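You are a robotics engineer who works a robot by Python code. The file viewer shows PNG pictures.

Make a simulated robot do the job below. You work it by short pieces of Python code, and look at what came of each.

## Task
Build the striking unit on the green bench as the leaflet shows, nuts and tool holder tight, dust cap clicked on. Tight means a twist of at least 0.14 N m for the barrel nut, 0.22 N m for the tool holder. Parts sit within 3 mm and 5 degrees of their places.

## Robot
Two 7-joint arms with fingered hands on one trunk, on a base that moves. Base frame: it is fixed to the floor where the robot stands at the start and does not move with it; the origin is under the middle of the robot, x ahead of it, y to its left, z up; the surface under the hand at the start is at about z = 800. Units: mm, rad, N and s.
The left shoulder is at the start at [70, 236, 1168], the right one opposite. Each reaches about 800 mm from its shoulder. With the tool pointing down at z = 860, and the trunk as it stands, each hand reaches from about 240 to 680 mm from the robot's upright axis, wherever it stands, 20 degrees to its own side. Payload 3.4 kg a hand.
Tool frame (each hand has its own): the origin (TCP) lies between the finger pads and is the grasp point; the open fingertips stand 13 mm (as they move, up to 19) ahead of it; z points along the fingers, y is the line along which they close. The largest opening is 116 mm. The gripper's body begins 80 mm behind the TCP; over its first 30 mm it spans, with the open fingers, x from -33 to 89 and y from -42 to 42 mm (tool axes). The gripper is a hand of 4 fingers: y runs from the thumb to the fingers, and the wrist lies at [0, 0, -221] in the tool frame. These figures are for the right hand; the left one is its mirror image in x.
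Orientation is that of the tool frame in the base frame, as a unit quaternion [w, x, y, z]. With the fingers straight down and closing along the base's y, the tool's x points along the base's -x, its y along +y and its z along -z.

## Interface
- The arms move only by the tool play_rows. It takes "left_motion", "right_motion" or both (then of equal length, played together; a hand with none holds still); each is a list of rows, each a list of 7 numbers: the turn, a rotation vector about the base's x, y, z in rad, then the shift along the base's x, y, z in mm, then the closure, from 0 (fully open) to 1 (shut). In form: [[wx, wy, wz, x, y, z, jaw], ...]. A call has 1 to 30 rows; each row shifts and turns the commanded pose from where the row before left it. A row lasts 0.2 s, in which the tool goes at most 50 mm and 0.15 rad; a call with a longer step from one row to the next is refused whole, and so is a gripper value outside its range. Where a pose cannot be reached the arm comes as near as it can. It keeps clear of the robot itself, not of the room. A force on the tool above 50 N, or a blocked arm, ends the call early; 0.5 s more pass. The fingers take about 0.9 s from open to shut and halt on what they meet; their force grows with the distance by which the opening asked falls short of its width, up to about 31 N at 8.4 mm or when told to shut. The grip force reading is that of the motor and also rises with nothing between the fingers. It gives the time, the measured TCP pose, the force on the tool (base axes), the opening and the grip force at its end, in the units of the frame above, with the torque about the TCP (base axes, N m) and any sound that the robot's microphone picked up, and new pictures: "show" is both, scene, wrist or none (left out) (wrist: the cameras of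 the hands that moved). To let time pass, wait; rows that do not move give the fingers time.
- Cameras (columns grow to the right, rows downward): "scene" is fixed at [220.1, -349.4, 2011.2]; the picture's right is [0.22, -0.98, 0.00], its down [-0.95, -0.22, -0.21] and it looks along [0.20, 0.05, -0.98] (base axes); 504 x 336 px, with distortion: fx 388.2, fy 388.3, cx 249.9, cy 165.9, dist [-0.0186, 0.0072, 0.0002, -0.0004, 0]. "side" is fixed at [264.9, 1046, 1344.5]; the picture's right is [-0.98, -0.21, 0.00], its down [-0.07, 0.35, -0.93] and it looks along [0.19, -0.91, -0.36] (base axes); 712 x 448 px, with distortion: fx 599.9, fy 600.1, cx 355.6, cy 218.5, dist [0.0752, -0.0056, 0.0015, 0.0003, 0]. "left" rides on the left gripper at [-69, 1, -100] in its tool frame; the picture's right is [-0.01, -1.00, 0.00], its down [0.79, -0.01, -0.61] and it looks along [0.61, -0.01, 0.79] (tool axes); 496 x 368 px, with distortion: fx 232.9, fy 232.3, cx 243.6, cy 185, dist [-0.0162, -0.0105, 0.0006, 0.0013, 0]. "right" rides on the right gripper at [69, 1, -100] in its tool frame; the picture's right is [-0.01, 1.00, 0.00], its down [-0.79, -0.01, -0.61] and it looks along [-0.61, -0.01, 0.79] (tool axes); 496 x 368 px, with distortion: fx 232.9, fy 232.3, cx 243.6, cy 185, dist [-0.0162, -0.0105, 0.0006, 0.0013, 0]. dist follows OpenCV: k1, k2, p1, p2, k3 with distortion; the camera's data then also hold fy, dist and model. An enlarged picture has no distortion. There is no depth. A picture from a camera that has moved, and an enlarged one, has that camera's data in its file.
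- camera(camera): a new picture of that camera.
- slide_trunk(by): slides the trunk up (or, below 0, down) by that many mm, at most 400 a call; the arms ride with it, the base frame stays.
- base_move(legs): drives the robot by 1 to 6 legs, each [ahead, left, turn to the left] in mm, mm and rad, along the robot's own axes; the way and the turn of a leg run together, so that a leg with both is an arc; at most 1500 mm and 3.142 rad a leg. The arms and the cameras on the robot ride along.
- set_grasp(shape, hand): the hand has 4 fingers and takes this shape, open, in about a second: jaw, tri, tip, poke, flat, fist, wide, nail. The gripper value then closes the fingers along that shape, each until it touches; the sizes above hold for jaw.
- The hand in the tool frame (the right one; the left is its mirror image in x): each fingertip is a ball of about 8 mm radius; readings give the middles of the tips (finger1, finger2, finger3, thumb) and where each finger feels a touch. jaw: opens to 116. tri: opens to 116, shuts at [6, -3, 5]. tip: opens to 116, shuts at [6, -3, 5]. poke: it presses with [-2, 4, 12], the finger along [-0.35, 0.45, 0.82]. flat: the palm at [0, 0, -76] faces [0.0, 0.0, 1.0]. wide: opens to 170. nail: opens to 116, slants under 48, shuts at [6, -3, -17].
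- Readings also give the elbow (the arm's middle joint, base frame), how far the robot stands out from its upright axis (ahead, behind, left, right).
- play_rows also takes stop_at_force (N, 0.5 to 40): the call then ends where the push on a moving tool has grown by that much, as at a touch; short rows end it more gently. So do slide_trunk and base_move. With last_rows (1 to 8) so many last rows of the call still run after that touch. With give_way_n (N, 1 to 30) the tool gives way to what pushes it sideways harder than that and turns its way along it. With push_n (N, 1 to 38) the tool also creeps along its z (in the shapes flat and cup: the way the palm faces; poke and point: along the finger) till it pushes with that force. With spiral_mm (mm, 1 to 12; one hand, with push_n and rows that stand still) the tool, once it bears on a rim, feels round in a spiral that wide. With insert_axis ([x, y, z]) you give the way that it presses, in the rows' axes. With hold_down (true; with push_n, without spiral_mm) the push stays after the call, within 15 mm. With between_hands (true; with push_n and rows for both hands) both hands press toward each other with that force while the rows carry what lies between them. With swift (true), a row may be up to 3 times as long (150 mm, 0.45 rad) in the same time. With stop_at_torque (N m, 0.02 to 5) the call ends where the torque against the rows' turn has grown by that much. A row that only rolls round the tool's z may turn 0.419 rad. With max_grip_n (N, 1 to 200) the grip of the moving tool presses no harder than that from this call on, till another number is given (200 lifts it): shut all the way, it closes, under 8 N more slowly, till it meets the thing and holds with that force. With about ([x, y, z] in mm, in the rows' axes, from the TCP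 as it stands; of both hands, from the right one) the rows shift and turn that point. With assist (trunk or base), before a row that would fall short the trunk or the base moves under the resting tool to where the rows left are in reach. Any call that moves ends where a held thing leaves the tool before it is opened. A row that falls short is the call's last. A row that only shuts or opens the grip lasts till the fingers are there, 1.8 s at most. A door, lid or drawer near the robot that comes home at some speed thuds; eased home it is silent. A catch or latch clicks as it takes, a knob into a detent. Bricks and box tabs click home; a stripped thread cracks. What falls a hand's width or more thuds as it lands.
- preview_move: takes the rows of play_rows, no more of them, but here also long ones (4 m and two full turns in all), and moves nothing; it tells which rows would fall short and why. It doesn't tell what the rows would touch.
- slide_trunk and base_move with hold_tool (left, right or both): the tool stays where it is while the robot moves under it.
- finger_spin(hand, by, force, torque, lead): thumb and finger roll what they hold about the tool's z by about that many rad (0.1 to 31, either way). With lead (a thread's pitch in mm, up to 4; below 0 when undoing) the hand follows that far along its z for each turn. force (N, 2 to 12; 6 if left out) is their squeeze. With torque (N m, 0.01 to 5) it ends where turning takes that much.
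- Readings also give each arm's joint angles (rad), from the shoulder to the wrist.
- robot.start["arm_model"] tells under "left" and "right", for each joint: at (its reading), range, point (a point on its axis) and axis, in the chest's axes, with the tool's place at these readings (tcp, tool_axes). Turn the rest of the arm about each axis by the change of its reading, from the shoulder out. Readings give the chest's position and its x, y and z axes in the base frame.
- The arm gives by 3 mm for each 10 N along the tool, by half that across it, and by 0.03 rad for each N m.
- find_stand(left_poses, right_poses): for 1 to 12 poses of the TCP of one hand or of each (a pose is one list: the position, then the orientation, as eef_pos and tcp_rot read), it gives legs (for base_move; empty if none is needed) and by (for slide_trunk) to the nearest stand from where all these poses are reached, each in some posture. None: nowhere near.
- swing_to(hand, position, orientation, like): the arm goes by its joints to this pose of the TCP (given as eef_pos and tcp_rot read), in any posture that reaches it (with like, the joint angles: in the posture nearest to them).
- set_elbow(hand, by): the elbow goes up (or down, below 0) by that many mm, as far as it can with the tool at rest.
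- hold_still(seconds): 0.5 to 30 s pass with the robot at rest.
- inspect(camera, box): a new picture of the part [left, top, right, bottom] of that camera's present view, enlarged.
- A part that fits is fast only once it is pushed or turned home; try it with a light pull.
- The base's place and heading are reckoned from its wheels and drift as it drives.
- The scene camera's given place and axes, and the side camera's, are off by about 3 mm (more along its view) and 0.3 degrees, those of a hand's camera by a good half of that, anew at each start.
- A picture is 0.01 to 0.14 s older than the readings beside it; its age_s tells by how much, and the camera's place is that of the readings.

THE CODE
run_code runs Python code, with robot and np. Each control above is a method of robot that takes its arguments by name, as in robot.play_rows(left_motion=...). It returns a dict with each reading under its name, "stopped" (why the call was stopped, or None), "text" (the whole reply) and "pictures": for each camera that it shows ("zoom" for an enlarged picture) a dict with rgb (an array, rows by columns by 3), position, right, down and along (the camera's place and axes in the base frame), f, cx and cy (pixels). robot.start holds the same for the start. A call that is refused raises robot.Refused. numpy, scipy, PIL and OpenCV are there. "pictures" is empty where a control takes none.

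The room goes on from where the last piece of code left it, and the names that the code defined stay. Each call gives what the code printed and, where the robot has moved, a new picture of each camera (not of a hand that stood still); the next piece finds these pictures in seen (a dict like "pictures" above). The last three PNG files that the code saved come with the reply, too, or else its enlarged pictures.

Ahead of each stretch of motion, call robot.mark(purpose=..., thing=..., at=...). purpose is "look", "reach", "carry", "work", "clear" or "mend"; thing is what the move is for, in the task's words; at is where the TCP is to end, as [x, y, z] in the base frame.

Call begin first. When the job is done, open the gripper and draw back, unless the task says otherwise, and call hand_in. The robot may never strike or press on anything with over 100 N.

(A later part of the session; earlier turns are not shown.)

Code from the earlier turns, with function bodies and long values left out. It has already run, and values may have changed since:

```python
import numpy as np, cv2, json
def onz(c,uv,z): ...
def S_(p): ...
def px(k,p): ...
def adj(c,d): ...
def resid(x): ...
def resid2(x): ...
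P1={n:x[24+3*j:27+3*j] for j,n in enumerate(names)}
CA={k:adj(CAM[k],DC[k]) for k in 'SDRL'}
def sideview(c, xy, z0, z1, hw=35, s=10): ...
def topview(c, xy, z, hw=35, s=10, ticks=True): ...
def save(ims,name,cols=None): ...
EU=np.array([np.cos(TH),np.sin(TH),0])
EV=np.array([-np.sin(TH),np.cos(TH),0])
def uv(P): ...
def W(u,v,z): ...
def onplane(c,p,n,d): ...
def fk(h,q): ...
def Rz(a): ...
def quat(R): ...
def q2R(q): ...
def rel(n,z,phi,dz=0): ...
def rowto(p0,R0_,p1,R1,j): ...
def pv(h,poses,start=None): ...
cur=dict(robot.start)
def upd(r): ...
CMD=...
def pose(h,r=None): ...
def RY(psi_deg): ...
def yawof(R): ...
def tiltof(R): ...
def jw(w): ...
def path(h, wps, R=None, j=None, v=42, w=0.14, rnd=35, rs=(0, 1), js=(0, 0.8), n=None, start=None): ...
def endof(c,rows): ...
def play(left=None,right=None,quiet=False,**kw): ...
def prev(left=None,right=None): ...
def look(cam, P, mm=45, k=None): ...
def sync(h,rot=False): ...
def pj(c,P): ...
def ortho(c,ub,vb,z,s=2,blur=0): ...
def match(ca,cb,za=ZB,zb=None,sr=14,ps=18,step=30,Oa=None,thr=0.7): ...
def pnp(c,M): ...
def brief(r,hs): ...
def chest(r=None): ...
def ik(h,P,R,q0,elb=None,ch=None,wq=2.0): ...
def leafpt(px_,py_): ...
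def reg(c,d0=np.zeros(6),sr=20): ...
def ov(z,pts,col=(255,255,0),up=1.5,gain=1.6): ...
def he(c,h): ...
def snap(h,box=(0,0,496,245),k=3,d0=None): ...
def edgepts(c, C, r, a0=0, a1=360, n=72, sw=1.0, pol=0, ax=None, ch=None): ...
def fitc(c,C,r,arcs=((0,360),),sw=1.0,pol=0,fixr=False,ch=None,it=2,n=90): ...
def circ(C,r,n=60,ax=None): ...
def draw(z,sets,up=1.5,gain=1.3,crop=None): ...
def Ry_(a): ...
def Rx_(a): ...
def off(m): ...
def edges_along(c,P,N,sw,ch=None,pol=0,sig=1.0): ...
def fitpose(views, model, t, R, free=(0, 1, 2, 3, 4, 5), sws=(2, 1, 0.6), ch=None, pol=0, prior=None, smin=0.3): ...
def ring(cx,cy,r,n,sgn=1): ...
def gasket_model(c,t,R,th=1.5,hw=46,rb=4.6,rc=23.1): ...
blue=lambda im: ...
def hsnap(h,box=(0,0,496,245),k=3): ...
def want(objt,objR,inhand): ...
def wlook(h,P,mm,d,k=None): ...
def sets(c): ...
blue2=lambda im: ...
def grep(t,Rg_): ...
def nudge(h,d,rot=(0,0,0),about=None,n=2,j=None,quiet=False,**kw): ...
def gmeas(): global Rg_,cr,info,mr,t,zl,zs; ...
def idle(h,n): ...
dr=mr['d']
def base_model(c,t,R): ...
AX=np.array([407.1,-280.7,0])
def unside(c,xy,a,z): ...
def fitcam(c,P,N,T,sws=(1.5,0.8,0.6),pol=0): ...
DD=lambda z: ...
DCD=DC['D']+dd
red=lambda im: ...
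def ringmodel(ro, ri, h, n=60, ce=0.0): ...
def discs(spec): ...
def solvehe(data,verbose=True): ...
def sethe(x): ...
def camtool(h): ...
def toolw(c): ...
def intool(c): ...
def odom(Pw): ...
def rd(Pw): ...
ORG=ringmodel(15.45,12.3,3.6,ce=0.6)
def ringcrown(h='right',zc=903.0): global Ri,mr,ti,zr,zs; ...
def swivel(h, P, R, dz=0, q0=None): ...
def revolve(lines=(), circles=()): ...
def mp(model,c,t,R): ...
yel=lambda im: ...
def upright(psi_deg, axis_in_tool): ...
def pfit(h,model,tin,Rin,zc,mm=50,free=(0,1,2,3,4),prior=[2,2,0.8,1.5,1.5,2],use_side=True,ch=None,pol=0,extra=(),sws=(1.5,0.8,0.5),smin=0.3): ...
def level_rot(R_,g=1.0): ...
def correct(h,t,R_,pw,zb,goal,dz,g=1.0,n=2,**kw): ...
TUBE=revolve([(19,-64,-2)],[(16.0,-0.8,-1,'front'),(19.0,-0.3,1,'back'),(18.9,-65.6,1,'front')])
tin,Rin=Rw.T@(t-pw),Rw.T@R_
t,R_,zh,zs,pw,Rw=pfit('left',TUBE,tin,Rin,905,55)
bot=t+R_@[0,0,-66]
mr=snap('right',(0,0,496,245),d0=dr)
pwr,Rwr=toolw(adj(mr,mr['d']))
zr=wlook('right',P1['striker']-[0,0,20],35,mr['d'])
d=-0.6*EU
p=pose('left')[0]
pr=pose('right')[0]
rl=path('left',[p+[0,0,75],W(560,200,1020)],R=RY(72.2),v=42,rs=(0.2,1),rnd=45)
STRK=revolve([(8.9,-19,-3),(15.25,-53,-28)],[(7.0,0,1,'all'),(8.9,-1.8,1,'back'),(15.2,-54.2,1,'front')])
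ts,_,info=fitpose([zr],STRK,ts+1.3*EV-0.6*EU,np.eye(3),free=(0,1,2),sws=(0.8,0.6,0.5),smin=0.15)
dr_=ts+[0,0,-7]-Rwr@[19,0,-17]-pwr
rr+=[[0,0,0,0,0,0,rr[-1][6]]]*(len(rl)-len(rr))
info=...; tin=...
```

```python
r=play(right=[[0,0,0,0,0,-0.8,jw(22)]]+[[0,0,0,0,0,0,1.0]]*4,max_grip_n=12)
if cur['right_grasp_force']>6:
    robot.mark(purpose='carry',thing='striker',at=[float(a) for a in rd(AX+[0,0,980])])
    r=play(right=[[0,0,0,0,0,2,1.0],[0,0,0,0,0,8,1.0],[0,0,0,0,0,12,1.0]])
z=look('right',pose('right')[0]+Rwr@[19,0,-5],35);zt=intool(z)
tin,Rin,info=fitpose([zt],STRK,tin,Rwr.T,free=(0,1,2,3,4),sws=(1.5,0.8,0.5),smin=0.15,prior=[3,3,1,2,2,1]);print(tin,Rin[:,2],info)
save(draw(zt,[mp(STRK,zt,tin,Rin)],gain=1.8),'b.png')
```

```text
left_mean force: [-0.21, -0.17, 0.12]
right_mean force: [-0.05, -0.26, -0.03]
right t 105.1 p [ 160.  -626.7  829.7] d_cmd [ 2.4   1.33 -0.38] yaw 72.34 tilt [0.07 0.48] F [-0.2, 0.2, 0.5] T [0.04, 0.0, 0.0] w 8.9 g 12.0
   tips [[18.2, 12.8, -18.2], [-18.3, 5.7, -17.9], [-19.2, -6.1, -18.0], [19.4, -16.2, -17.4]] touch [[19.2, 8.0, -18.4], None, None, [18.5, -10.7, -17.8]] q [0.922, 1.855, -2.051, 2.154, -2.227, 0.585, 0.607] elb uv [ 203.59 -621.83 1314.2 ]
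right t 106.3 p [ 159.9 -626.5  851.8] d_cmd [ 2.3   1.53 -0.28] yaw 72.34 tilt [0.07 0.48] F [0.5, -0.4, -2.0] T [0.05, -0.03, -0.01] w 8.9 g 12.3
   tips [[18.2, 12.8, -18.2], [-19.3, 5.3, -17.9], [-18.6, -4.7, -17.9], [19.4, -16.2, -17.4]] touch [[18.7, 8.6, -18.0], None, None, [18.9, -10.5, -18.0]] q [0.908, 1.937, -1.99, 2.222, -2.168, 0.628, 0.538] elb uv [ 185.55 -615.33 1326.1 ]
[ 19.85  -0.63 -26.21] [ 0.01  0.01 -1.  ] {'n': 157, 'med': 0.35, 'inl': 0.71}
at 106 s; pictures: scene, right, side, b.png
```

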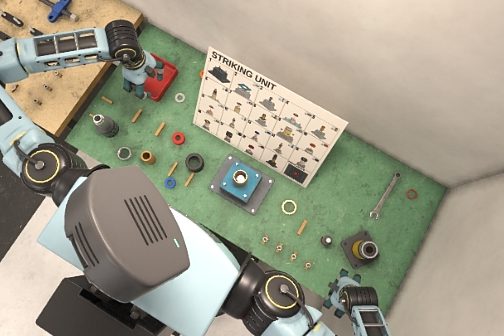

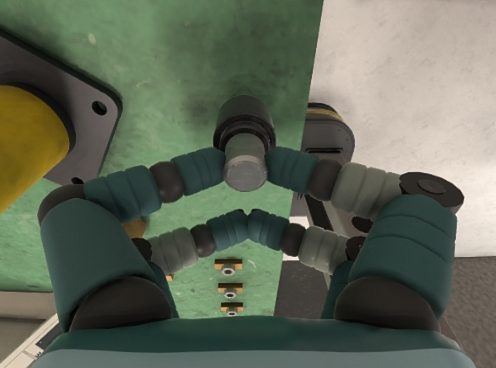

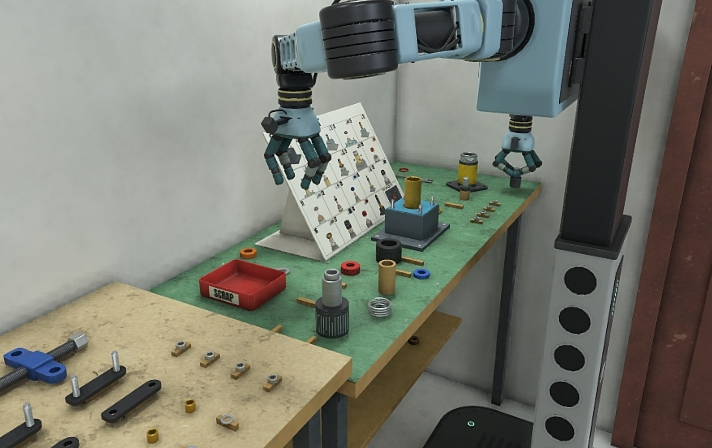

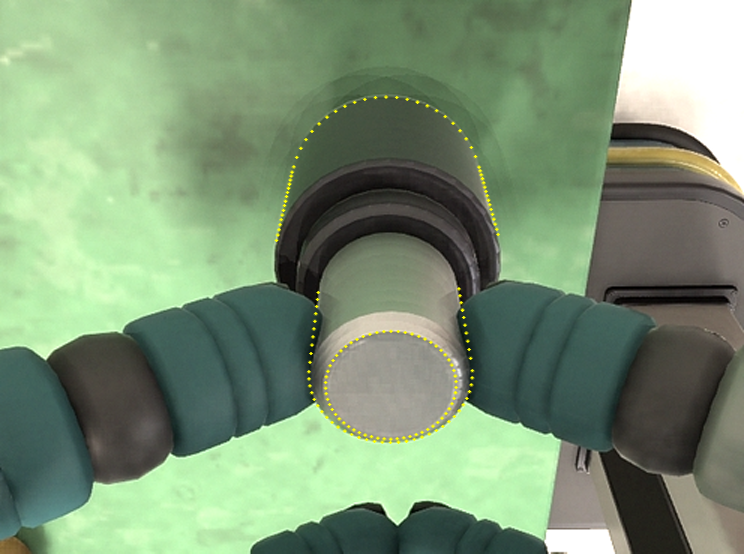

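```python
Rt=upright(135-17.8,Rin[:,2]);TUBEC=AX+0.6*EU+0.5*EV
tg=rd(TUBEC+[0,0,939.3+7+54.6])-Rt@tin
sync('right');p=pose('right')[0]
rows=path('right',[W(370,-535,935),W(490,-430,980),W(490,-250,1005),tg+[0,0,25],tg],R=Rt,v=40,rs=(0.2,0.85),rnd=60)
print(len(rows))
if prev(right=rows):
    r=play(right=rows)
    t,R_,zh,zs,pw,Rw=pfit('right',STRK,tin,Rin,965,45,smin=0.15)
    print('bottom',uv(t+R_@[0,0,-54.6]-AX))
    TUBE2=revolve([(19,-62,-4)],[(19,-0.5,1,'front')])
    tp,_,info=fitpose([zh,zs],TUBE2,TUBEC+[0,0,939.3],np.eye(3),free=(0,1),sws=(1,0.6,0.5));print('tube',uv(tp-AX),info)
    save([draw(zh,[mp(STRK,zh,t,R_),mp(TUBE2,zh,tp,np.eye(3))],up=2,gain=1.7)[:,250:750],draw(zs,[mp(STRK,zs,t,R_),mp(TUBE2,zs,tp,np.eye(3))],up=1.7,gain=1.7)[:,350:850]],'a.png')
```

```text
15
preview: ['every row is in reach']
right t 110.1 p [ 395.6 -265.6  969.4] d_cmd [-1.3   0.75 -2.71] yaw 117.07 tilt [-0.2  -0.55] F [-0.1, 0.0, -2.5] T [0.03, 0.0, 0.02] w 7.9 g 11.6
   tips [[18.2, 12.8, -18.2], [-19.3, 5.3, -17.9], [-18.6, -4.7, -17.9], [18.8, -14.9, -18.0]] touch [[18.7, 6.8, -18.1], None, None, [18.3, -9.7, -17.9]] q [1.133, 0.414, -1.587, 2.19, -2.011, 1.656, 0.984] elb uv [ 490.19 -435.79 1183.2 ]
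reg 123 dp [4.47 2.05 1.36] dr [-0.14  0.16 -0.03] res 0.09 sd [0.04 0.04 0.02]
top [ -0.83   1.36 997.34] tilt uv [0.44 1.3 ] {'n': 214, 'med': 0.56, 'inl': 0.7} in tool [ 19.48  -0.66 -25.02]
bottom [ -1.24   0.12 942.76]
tube [  0.23   0.81 939.3 ] {'n': 168, 'med': 0.48, 'inl': 0.88}
at 110 s; pictures: scene, right, side, a.png
```

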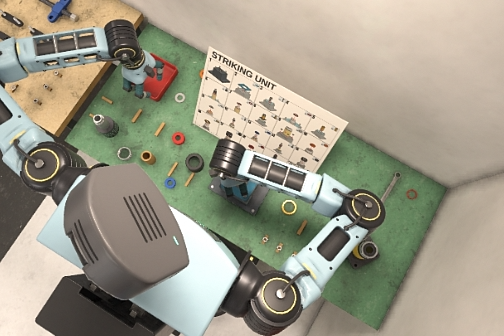

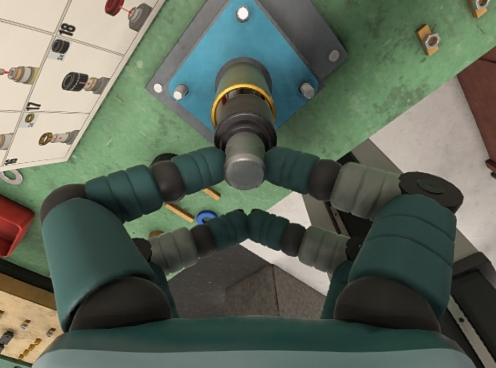

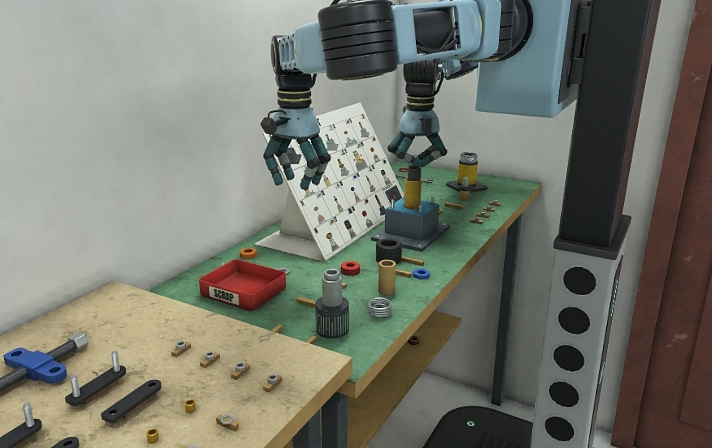

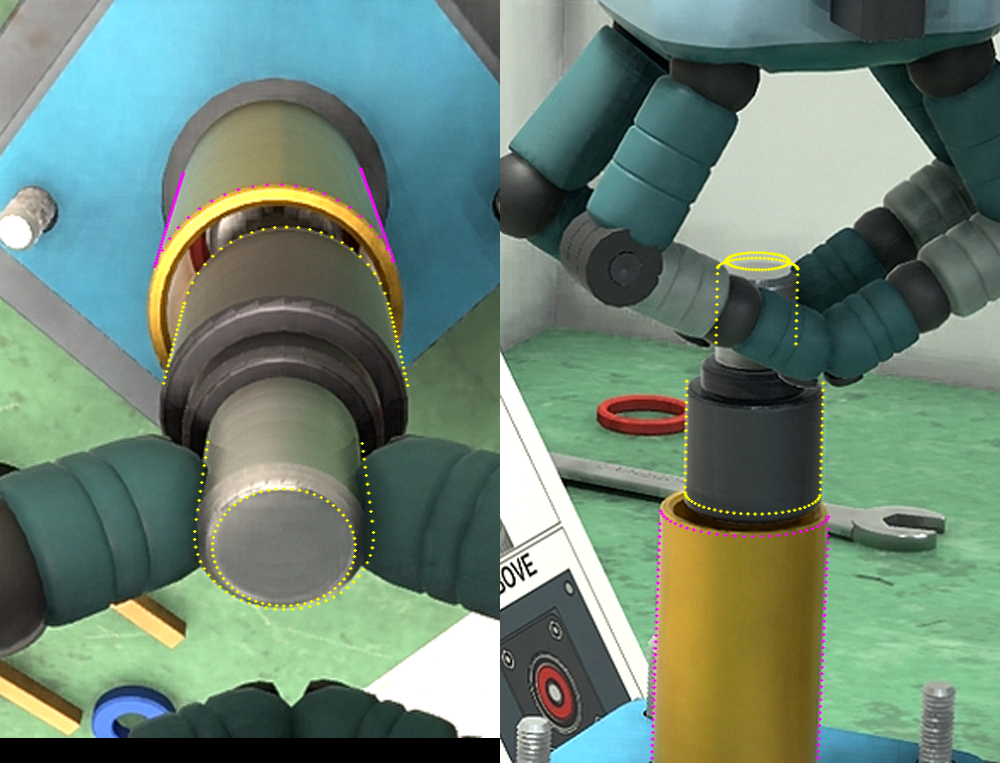

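```python
r=correct('right',t,R_,pw,-54.6,tp,0,g=0.8,n=1,quiet=True)
r=play(right=[[0,0,0,0,0,-2,1.0]]*3+[[0,0,0,0,0,-4,1.0]]*9,stop_at_force=4)
tin,Rin=Rw.T@(t-pw),Rw.T@R_
t,R_,zh,zs,pw,Rw=pfit('right',STRK,tin,Rin,945,45,smin=0.15)
save([draw(zh,[mp(STRK,zh,t,R_)],up=2,gain=1.7)[:,250:750],sideview(zs,AX[:2],900,990,30,8)],'a.png')
```

```text
right t 114.3 p [ 397.2 -266.8  933.1] d_cmd [-0.98 -0.21  2.82] yaw 117.07 tilt [0.49 0.37] F [0.0, 0.5, 1.6] T [-0.02, 0.0, -0.02] w 7.9 g 11.7
   tips [[18.4, 13.4, -18.9], [-19.5, 4.9, -17.6], [-18.6, -4.7, -17.9], [18.8, -14.9, -18.0]] touch [[18.7, 8.3, -19.2], None, None, [17.6, -10.3, -17.8]] q [1.079, 0.438, -1.655, 2.143, -2.112, 1.564, 0.944] elb uv [ 480.86 -440.77 1170.1 ]
reg 91 dp [3.81 1.81 1.23] dr [-0.01 -0.01  0.13] res 0.08 sd [0.04 0.03 0.02]
top [  0.95  -0.53 959.31] tilt uv [-0.99 -2.49] {'n': 241, 'med': 0.55, 'inl': 0.77} in tool [ 19.01  -0.29 -24.85]
at 114 s; pictures: scene, right, side, a.png
```

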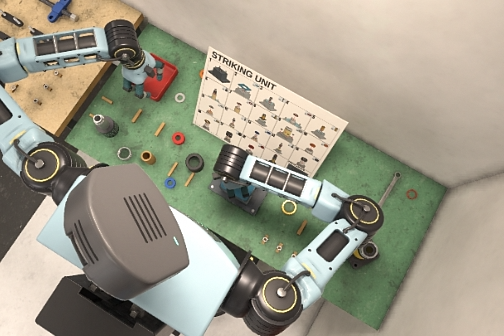

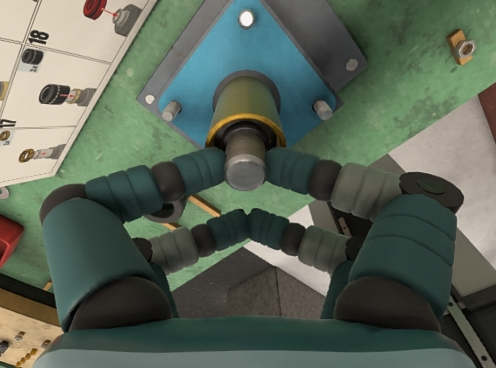

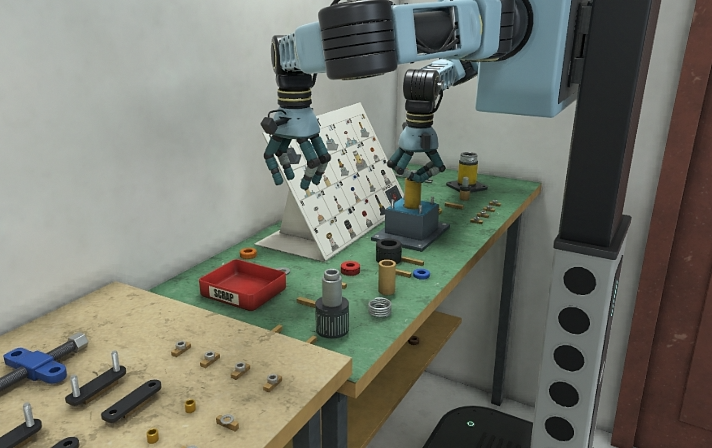

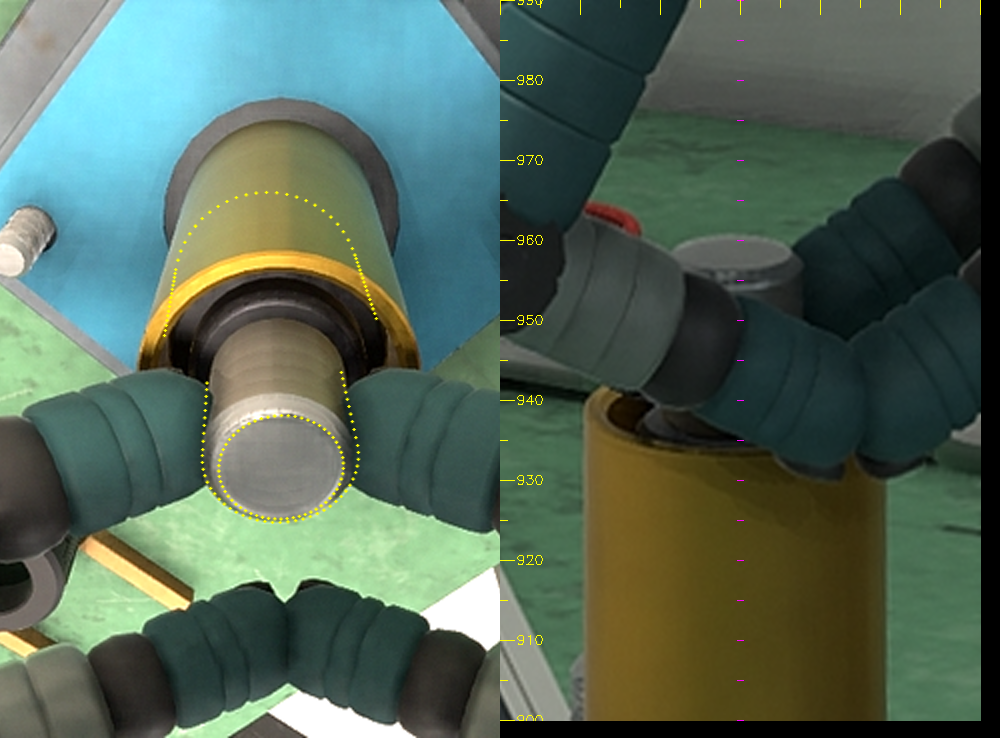

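```python
robot.mark(purpose='clear',thing='striker',at=[float(a) for a in pose('right')[0]+[0,0,50]])
r=play(right=[[0,0,0,0,0,0,jw(30)]],quiet=True)
mr=snap('right',(0,0,496,245),d0=dr);zh=wlook('right',AX+[0,0,945],30,mr['d']);zs=wlook('side',AX+[0,0,945],40,DCD)
save([draw(zh,[],gain=1.7),sideview(zs,AX[:2],910,980,30,8)],'a.png')
print([uv(onz(CA['S'],S_(q),806)) for q in[(1698,1105),(1822,890)]])
Ra=RY(-17.8);ta=rd(np.r_[P1['oA'][:2],802])-Ra@[-19,0,-8]
sync('right');p=pose('right')[0]
robot.mark(purpose='reach',thing='second O-ring',at=[float(a) for a in ta])
rows=path('right',[p+[0,0,55],W(510,-350,990),ta+[0,0,175]],R=Ra,j=jw(36),v=44,rs=(0.1,1),rnd=60)
print(len(rows))
if prev(right=rows): r=play(right=rows)
```

```text
reg 105 dp [3.93 2.07 1.25] dr [-0.12  0.06  0.12] res 0.07 sd [0.03 0.02 0.02]
[array([ 601.63, -548.38,  806.  ]), array([ 750.88, -554.09,  806.  ])]
20
preview: ['every row is in reach']
right t 120.8 p [ 475.9 -806.2  966.2] d_cmd [ 1.6   1.43 -0.73] yaw -17.72 tilt [ 0.19 -0.26] F [-0.4, 0.0, -0.4] T [0.01, 0.01, 0.0] w 35.5 g 0.1
   tips [[18.7, 25.0, -16.7], [-19.6, 26.2, -16.4], [-18.4, -25.6, -17.0], [19.6, -26.4, -16.4]] touch None q [1.194, 1.075, -1.321, 1.03, -1.682, 1.401, 1.517] elb uv [ 399.22 -578.56 1241.5 ]
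at 121 s; pictures: scene, right, side, a.png
```

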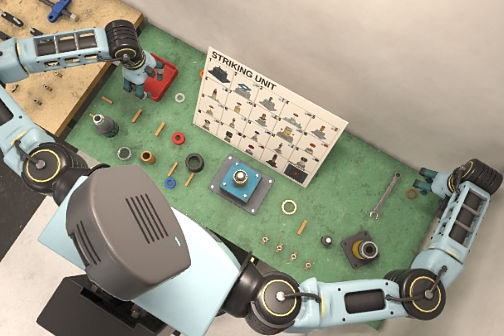

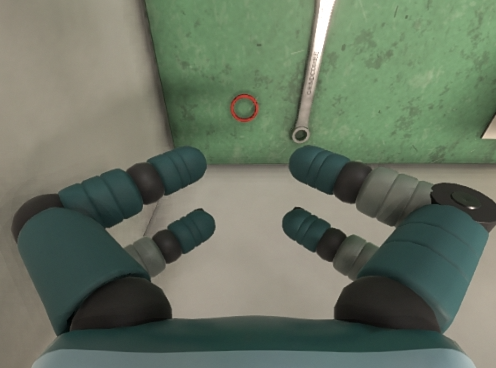

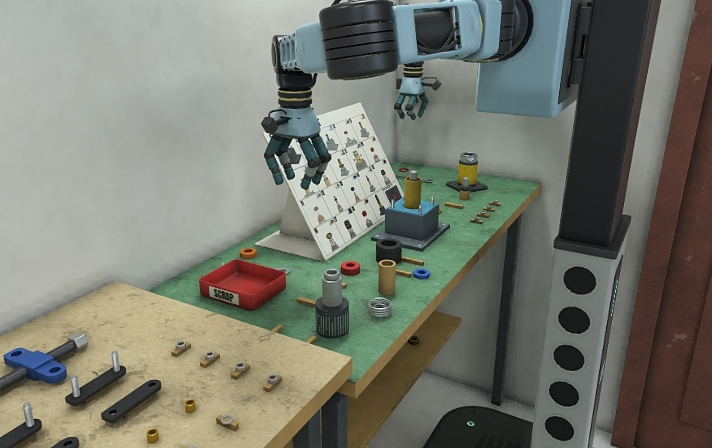

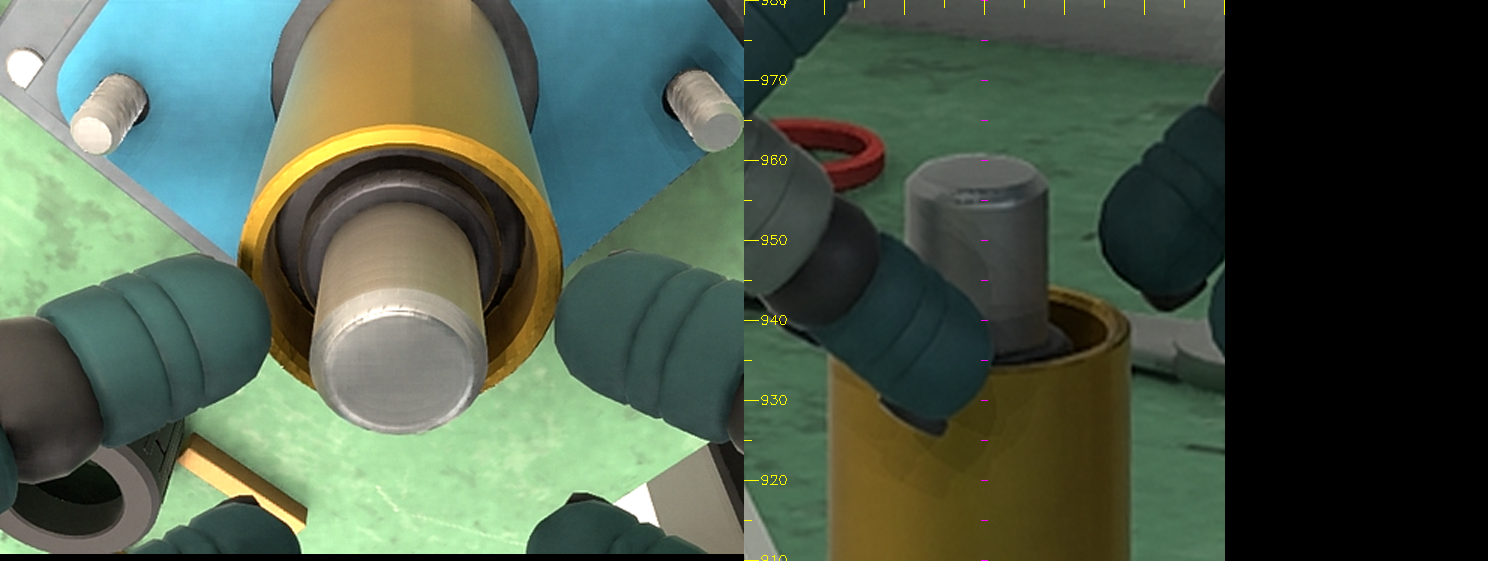

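```python
r=upd(robot.slide_trunk(by=-100));sync('left');sync('right');brief(r,['right'])
mr=snap('right',(0,0,496,245),d0=np.array([-1,1,0,0,0,0.]));pw,Rw=toolw(adj(mr,mr['d']));zr=wlook('right',P1['oA'],25,mr['d'])
to,_,info=fitpose([zr],ORG,P1['oA'],np.eye(3),free=(0,1),sws=(2,1,0.5),ch=red,pol=-1);print(to,info)
save(draw(zr,[mp(ORG,zr,to,np.eye(3))]),'a.png')
d=np.r_[to[:2],802+9]-Rw@[-19,0,-8]-pw;print(d)
p=pose('right')[0]
rows=path('right',[p+d+[0,0,25],p+d],v=20,j=jw(34))
if prev(right=rows):
    r=play(right=rows)
    mr=snap('right',(0,0,496,245),d0=mr['d']);pw,Rw=toolw(adj(mr,mr['d']));zr=wlook('right',to,25,mr['d'])
    t2,_,info=fitpose([zr],ORG,to,np.eye(3),free=(0,1),sws=(1.5,0.8,0.5),ch=red,pol=-1);e=Rw.T@(t2-pw);print(t2,info,'in tool',e)
    save(draw(zr,[mp(ORG,zr,t2,np.eye(3))]),'b.png')
```

```text
right t 122.6 p [ 473.8 -805.1  867. ] d_cmd [0. 0. 0.] yaw -17.61 tilt [ 0.21 -0.15] F [0.4, 0.8, 0.0] T [-0.01, -0.02, 0.04] w 35.5 g 0.0
   tips [[18.7, 25.0, -16.7], [-19.6, 26.2, -16.4], [-18.4, -25.6, -17.0], [19.6, -26.4, -16.4]] touch None q [1.187, 1.077, -1.311, 1.035, -1.688, 1.403, 1.518] elb uv [ 398.64 -579.38 1141.  ]
reg 89 dp [-0.83  4.34  2.18] dr [0.09 0.15 0.01] res 0.14 sd [0.06 0.05 0.03]
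[ 495.76 -810.16  805.97] {'n': 114, 'med': 0.73, 'inl': 0.54}
[  0.73  -1.88 -66.95]
preview: ['every row is in reach']
right t 124.1 p [ 476.2 -809.   798.6] d_cmd [ 1.67 -2.02 -1.45] yaw -17.61 tilt [ 0.23 -0.04] F [-0.2, -0.6, 0.3] T [-0.01, -0.02, -0.01] w 34.8 g 0.1
   tips [[18.7, 25.0, -16.7], [-19.2, 24.7, -17.6], [-18.4, -25.6, -17.0], [18.8, -24.7, -16.9]] touch None q [1.084, 0.958, -1.325, 0.845, -1.674, 1.265, 1.44] elb uv [ 413.95 -557.99 1116.2 ]
reg 29 dp [-0.02  2.42  1.83] dr [ 0.2  -0.15  0.17] res 0.34 sd [0.27 0.15 0.11]
[ 495.73 -810.2   805.97] {'n': 92, 'med': 0.52, 'inl': 0.6} in tool [-18.52  -0.22  -3.64]
at 124 s; pictures: scene, right, left, side, a.png, b.png
```

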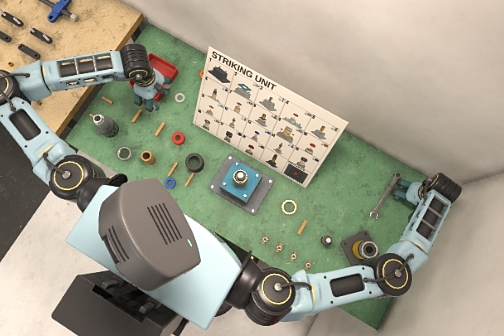

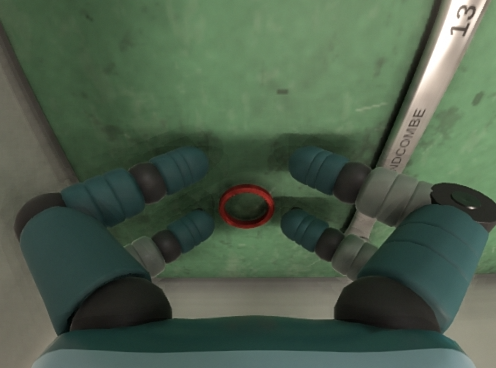

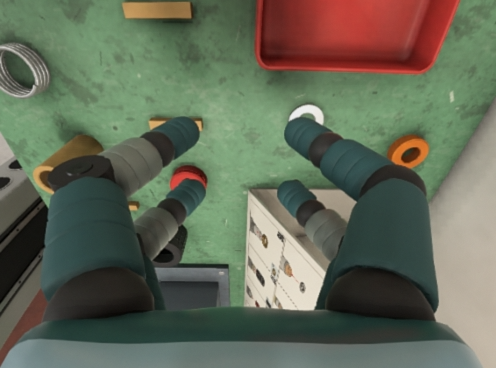

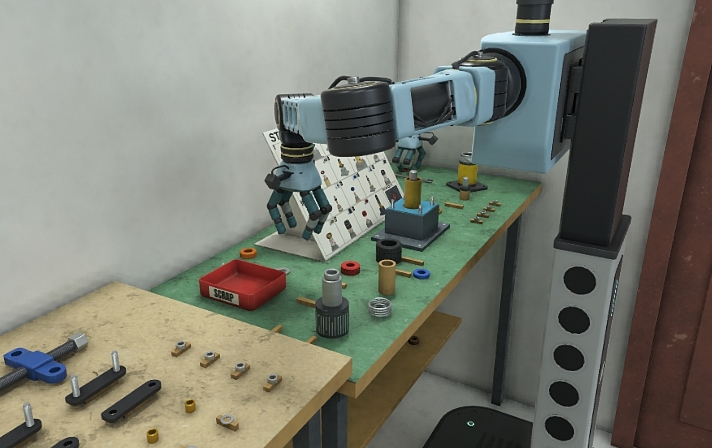

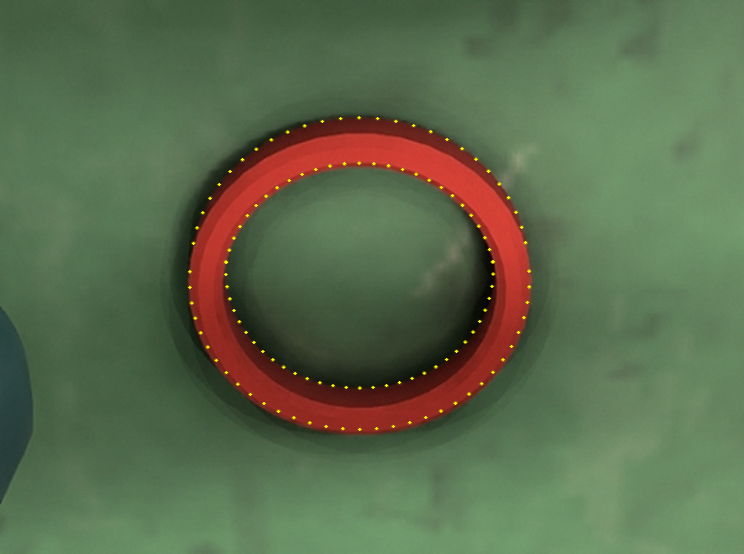

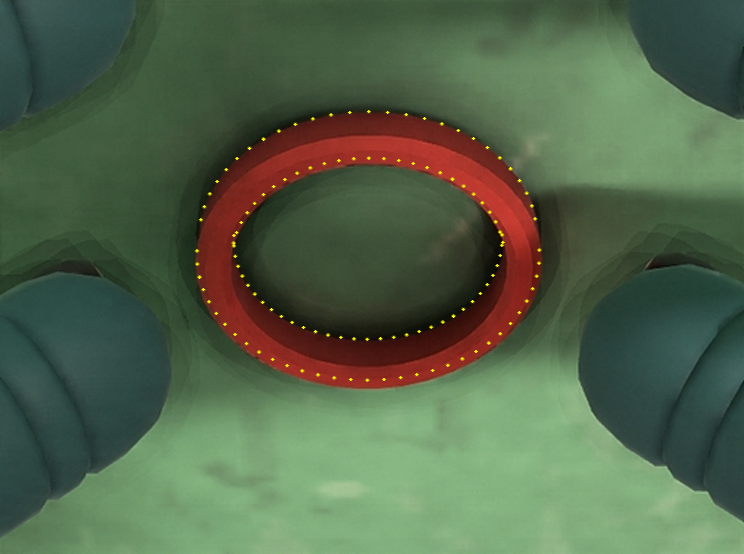

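```python
ORG=ringmodel(15.45,12.3,4.8,ce=0.6)
j=CMD['right']['j']
r=play(right=[[0,0,0,0,0,-4,j]],quiet=True)
r=play(right=[[0,0,0,0,0,0,j]]*6,push_n=3)
r=play(right=[[0,0,0,0,0,0,1.0]]*6,push_n=3,max_grip_n=5)
if cur['right_grasp_force']>3.5:
    robot.mark(purpose='carry',thing='second O-ring',at=[float(a) for a in rd(AX+[0,0,935])])
    r=play(right=[[0,0,0,0,0,1,1.0],[0,0,0,0,0,3,1.0],[0,0,0,0,0,8,1.0],[0,0,0,0,0,8,1.0]])
p,R=pose('right')
z=look('right',p+R@[-19,0,-11],28);zt=intool(z)
ti,Ri,info=fitpose([zt],ORG,[-18.7,0,-12.2],np.diag([1.,-1,-1]),free=(0,1,2,3,4),sws=(1.5,0.8,0.5),ch=red,pol=-1,prior=[3,3,1,2,2,2]);print(ti,Ri[:,2],info)
save(draw(zt,[mp(ORG,zt,ti,Ri)]),'a.png')
```

```text
left_mean force: [0.06, -0.21, -0.12]
right_mean force: [0.2, -0.15, 1.51]
right t 126.5 p [ 475.7 -808.   793.2] d_cmd [ 1.17 -1.02 -2.85] yaw -17.83 tilt [ 0.08 -0.24] F [-0.1, -0.1, 2.4] T [-0.05, 0.04, -0.04] w 33.4 g 0.1
   tips [[18.7, 25.0, -16.7], [-19.2, 24.7, -17.6], [-18.4, -25.6, -17.0], [18.8, -24.7, -16.9]] touch [None, None, [-17.4, -24.4, -8.7], [20.1, -22.7, -8.7]] q [1.072, 0.944, -1.325, 0.82, -1.674, 1.25, 1.431] elb uv [ 416.47 -555.39 1113.6 ]
STOPPED stopped in row 6 (right hand): the held thing left the tool; the commanded pose is now the measured one
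left_mean force: [0.01, -0.09, -0.12]
right_mean force: [-0.23, -0.45, 2.64]
stopped in row 6 (right hand): the held thing left the tool; the commanded pose is now the measured one
right t 128.8 p [ 476.2 -808.   793.7] d_cmd [ 1.67 -1.02 -2.35] yaw -17.72 tilt [ 0.19 -0.26] F [0.3, 0.3, 1.5] T [0.0, -0.03, -0.01] w 5.3 g 5.2
   tips [[18.7, 7.3, -17.5], [-19.4, 18.4, -18.3], [-18.7, -17.9, -18.0], [18.8, -4.8, -18.7]] touch [None, [-19.6, 14.6, -11.8], [-18.2, -14.8, -12.4], None] q [1.073, 0.946, -1.325, 0.824, -1.674, 1.25, 1.433] elb uv [ 414.65 -551.67 1111.8 ]
right t 130.0 p [ 477.4 -808.4  811.1] d_cmd [ 2.87 -1.42 -4.95] yaw -17.72 tilt [ 0.08 -0.24] F [0.0, 0.0, -0.3] T [0.01, 0.01, -0.03] w 4.9 g 5.2
   tips [[18.7, 7.3, -17.5], [-19.4, 18.4, -18.3], [-18.7, -17.9, -18.0], [18.8, -4.8, -18.7]] touch [None, [-19.8, 15.2, -9.3], [-17.4, -14.8, -10.4], None] q [1.1, 0.983, -1.319, 0.883, -1.681, 1.29, 1.457] elb uv [ 411.3  -565.45 1119.9 ]
[-18.58   0.51 -10.98] [ 0.04 -0.02 -1.  ] {'n': 103, 'med': 0.61, 'inl': 0.67}
at 130 s; pictures: scene, right, side, a.png
```

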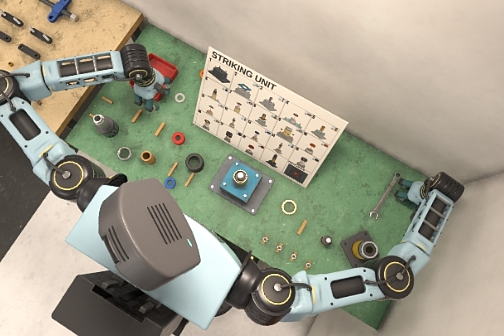

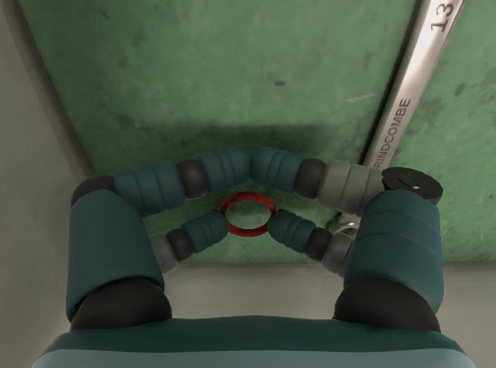

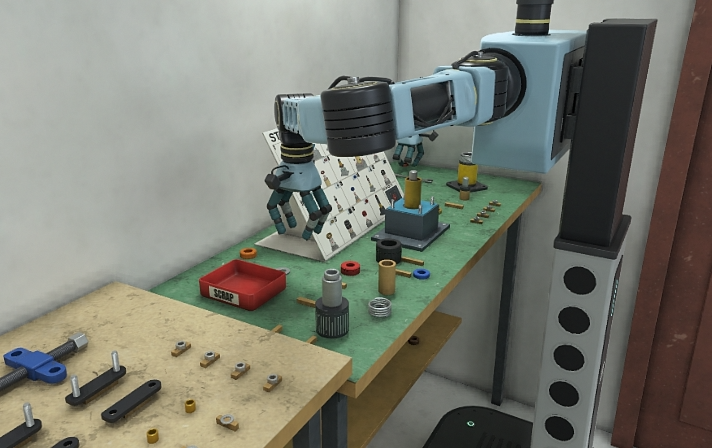

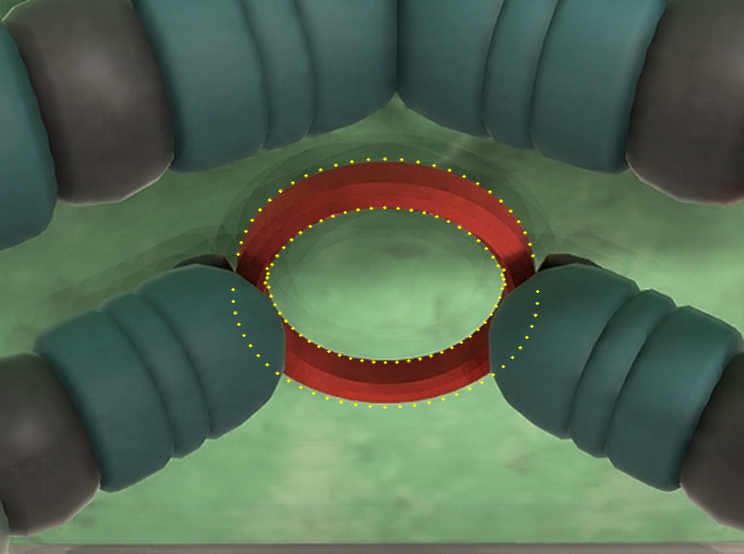

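```python
Rt=upright(135-17.8,Ri[:,2]*0.5+np.array([0,0,-0.5]))
tg=rd(TUBEC+[0,0,958.3+6+4.8])-Rt@ti
sync('right');p=pose('right')[0]
rows=path('right',[p+[0,0,90]-20*EU,W(560,-470,965),W(510,-270,990),tg+[0,0,25],tg],R=Rt,v=38,rs=(0.1,0.88),rnd=60)
print(len(rows))
if prev(right=rows):
    r=play(right=rows)
    t,R_,zh,zs,pw,Rw=pfit('right',ORG,ti,Ri,955,32,ch=red,pol=-1,smin=0.15)
    PIN=revolve([(8.9,-17,-3),(19,-45,-22)],[(7.0,0,1,'all'),(19,-19.5,1,'front')])
    tp,_,info=fitpose([zh,zs],PIN,TUBEC+[0,0,958.3],np.eye(3),free=(0,1),sws=(1,0.6,0.5),smin=0.15);print('tube',uv(tp-AX),info)
    save([draw(zh,[mp(ORG,zh,t,R_),mp(PIN,zh,tp,np.eye(3))],up=2,gain=1.7)[:,200:800],draw(zs,[mp(ORG,zs,t,R_),mp(PIN,zs,tp,np.eye(3))],up=1.7,gain=1.7)[:,350:850]],'a.png')
```

```text
23
preview: ['every row is in reach']
right t 135.3 p [ 415.  -298.8  956.5] d_cmd [-0.7   0.98  0.3 ] yaw 117.58 tilt [ 1.04 -0.5 ] F [0.7, 0.1, 0.1] T [-0.03, -0.02, -0.04] w 4.9 g 4.8
   tips [[18.7, 7.3, -17.5], [-19.4, 18.4, -18.3], [-18.7, -17.9, -18.0], [18.8, -4.8, -18.7]] touch [None, [-21.2, 15.3, -9.3], [-18.2, -14.7, -9.0], None] q [1.307, 0.503, -1.403, 2.258, -1.749, 1.752, 0.932] elb uv [ 496.85 -458.54 1131.6 ]
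reg 89 dp [4.06 1.82 1.48] dr [-0.05  0.08  0.11] res 0.10 sd [0.05 0.05 0.04]
top [ -0.39   2.23 969.43] tilt uv [ 1.8 -1. ] {'n': 146, 'med': 0.38, 'inl': 0.68} in tool [-18.6    0.69 -10.53]
tube [  0.54   0.69 958.3 ] {'n': 174, 'med': 0.55, 'inl': 0.72}
at 135 s; pictures: scene, right, side, a.png
```

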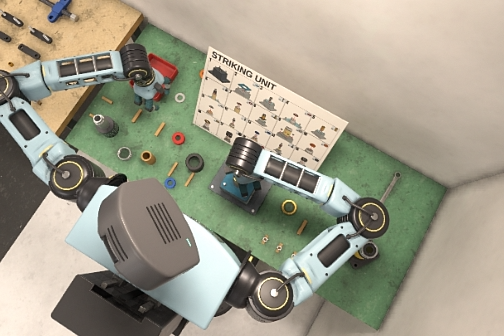

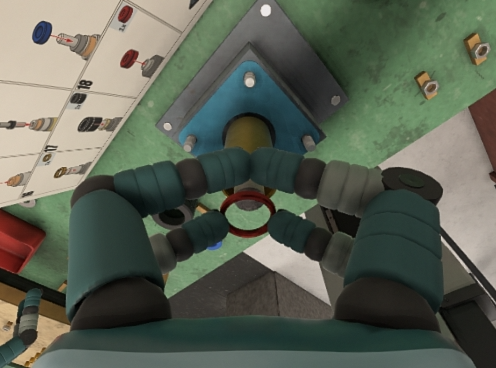

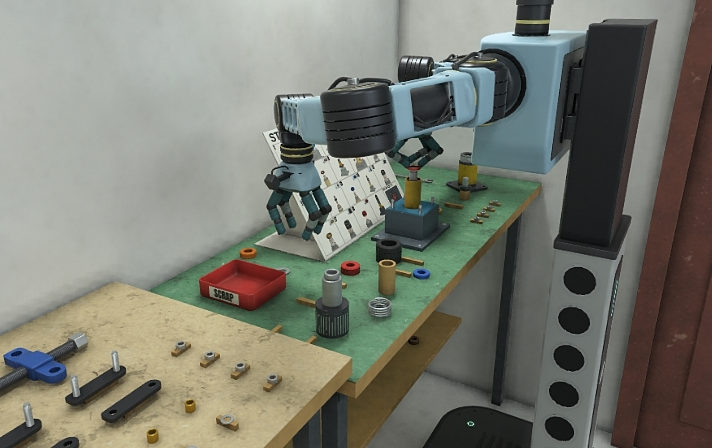

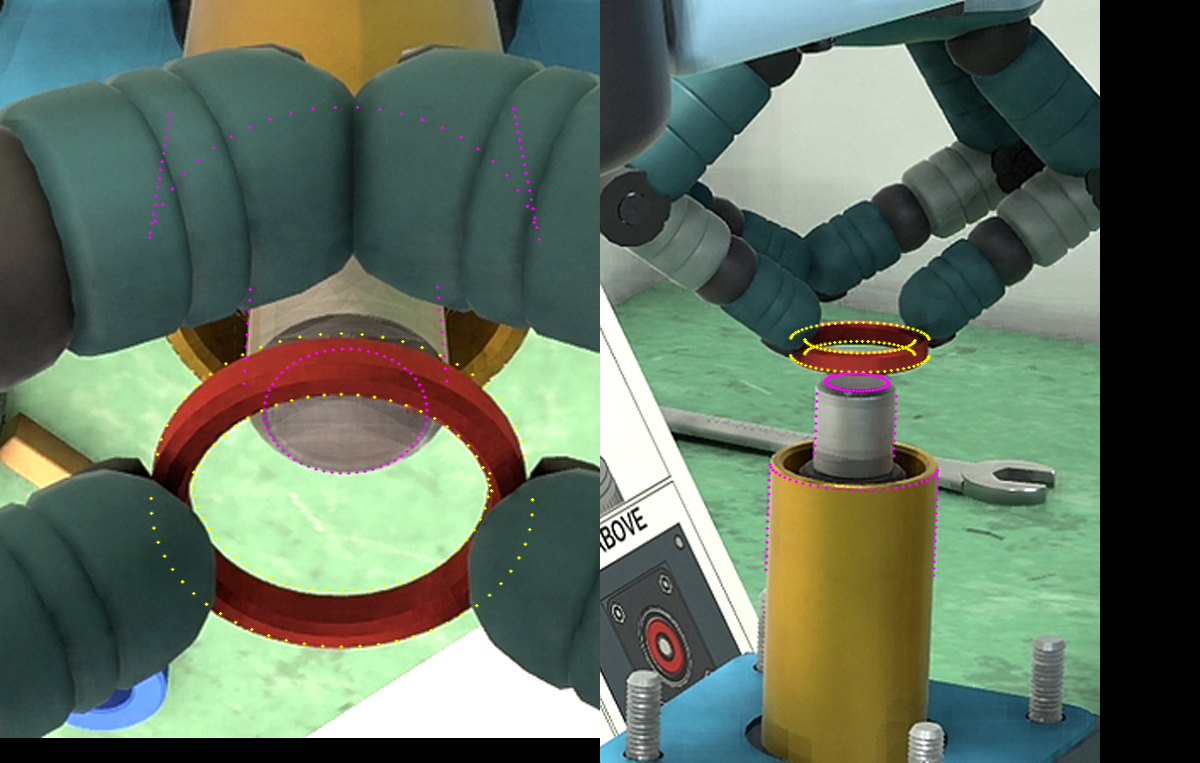

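```python
tp=AX+0.45*EU+0.7*EV
r=correct('right',t,R_,pw,-4.8,tp,-2,g=0.7,n=1,quiet=True)
r=play(right=[[0,0,0,0,0,-3,1.0]]*7,stop_at_force=2.5)
ti,Ri=Rw.T@(t-pw),Rw.T@R_
t,R_,zh,zs,pw,Rw=pfit('right',ORG,ti,Ri,945,32,ch=red,pol=-1,smin=0.15)
save([draw(zh,[mp(ORG,zh,t,R_)],up=2,gain=1.7)[:,200:800],draw(zs,[mp(ORG,zs,t,R_)],up=1.7,gain=1.7)[:,350:850]],'a.png')
```

```text
right t 138.7 p [ 414.6 -302.3  934.6] d_cmd [-1.64 -0.59  0.94] yaw 117.46 tilt [ 2.03 -1.5 ] F [0.3, -0.2, 0.4] T [0.03, 0.04, 0.0] w 4.9 g 4.7
   tips [[18.7, 7.3, -17.5], [-19.4, 18.4, -18.3], [-18.7, -17.9, -18.0], [18.8, -4.8, -18.7]] touch [None, [-21.0, 15.7, -9.8], [-17.9, -15.1, -10.7], None] q [1.292, 0.524, -1.477, 2.269, -1.829, 1.705, 0.93] elb uv [ 493.16 -463.08 1129.2 ]
reg 78 dp [ 4.12  2.26 -0.36] dr [-0.09  0.07  0.15] res 0.11 sd [0.05 0.06 0.05]
top [  0.54  -1.66 946.45] tilt uv [-0.33 -0.1 ] {'n': 130, 'med': 0.33, 'inl': 0.84} in tool [-18.43   0.4  -10.57]
at 139 s; pictures: scene, right, side, a.png
```

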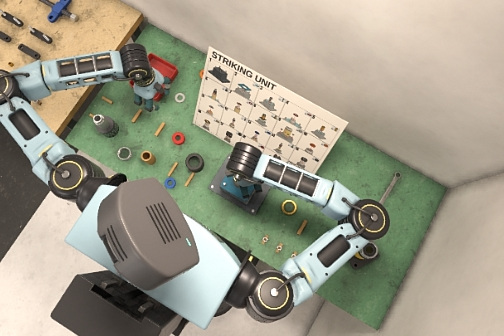

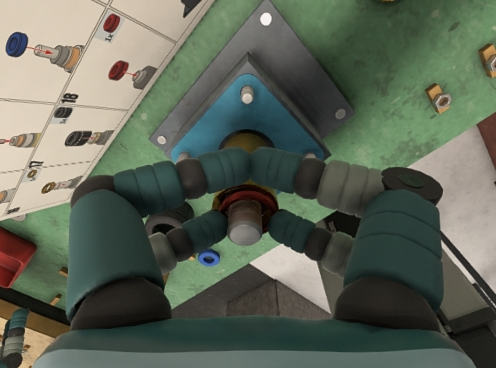

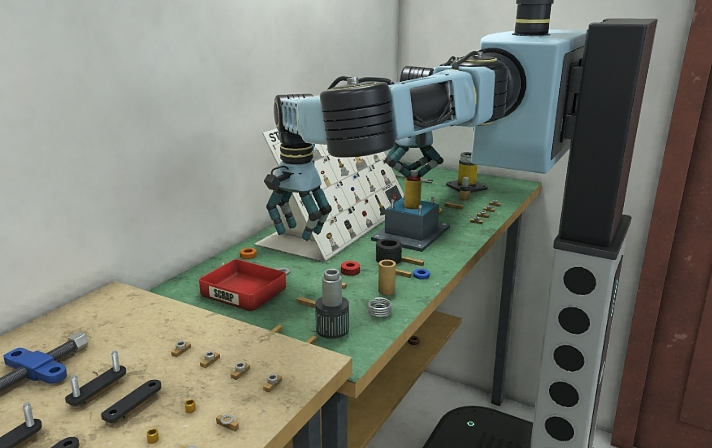

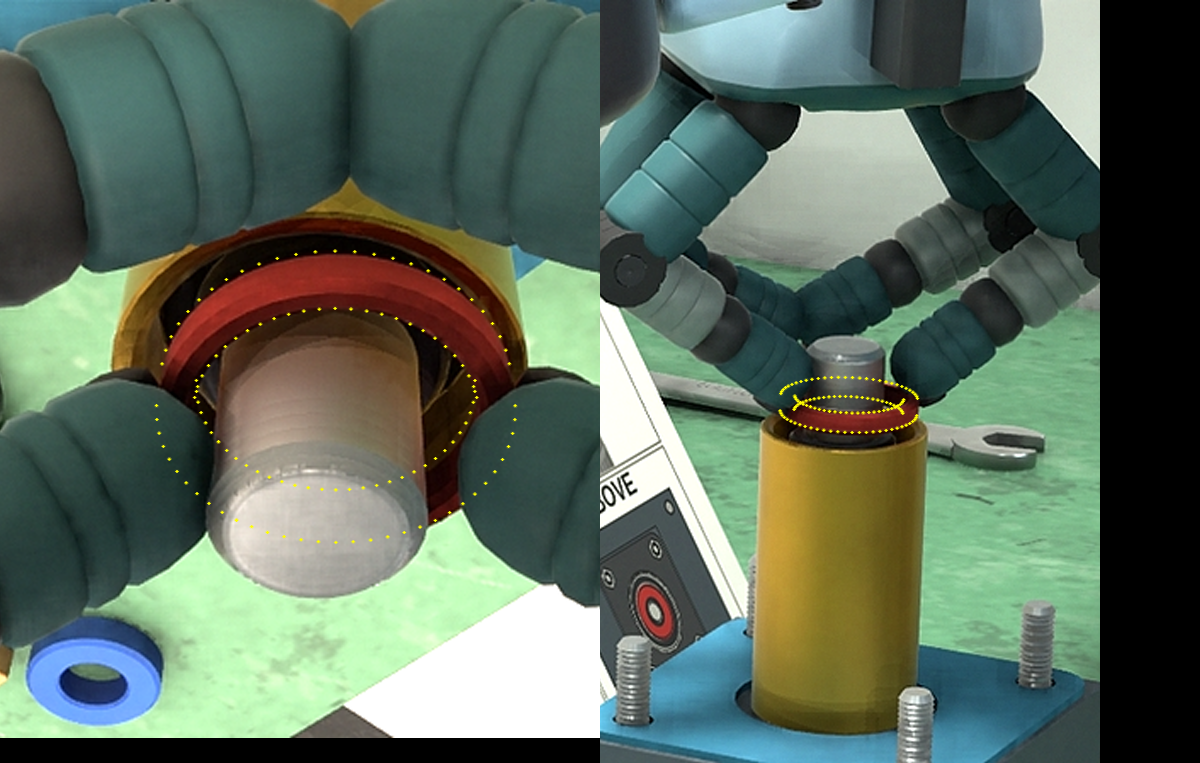

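```python
r=correct('right',t,R_,pw,-4.8,tp-0.3*EV,-0.7,g=0,n=1)
ti,Ri=Rw.T@(t-pw),Rw.T@R_
t,R_,zh,zs,pw,Rw=pfit('right',ORG,ti,Ri,945,32,ch=red,pol=-1,smin=0.15)
save([draw(zh,[mp(ORG,zh,t,R_)],up=2,gain=1.7)[150:650,200:800],draw(zs,[],up=2.5,gain=1.7)[350:850,620:1120]],'a.png')
```

```text
right t 139.4 p [ 415.9 -299.7  934.7] d_cmd [-0.85  0.02  1.74] yaw 117.46 tilt [ 2.03 -1.5 ] F [-0.1, 0.5, 0.3] T [-0.01, -0.02, -0.02] w 4.9 g 5.1
   tips [[18.7, 7.3, -17.5], [-19.4, 18.4, -18.3], [-18.7, -17.9, -18.0], [18.8, -4.8, -18.7]] touch [None, [-21.0, 15.3, -10.0], [-18.6, -15.2, -9.1], None] q [1.292, 0.517, -1.478, 2.262, -1.831, 1.705, 0.93] elb uv [ 494.92 -461.36 1124.7 ]
   moved uv [0.44 2.87 0.1 ] asked [-0.12  2.05 -0.7 ]
reg 77 dp [4.5  2.43 0.44] dr [-0.08  0.12  0.02] res 0.10 sd [0.05 0.06 0.04]
top [  0.3    0.31 945.51] tilt uv [-0.32  0.32] {'n': 133, 'med': 0.35, 'inl': 0.86} in tool [-18.6    0.5  -10.33]
at 139 s; pictures: scene, side, a.png
```

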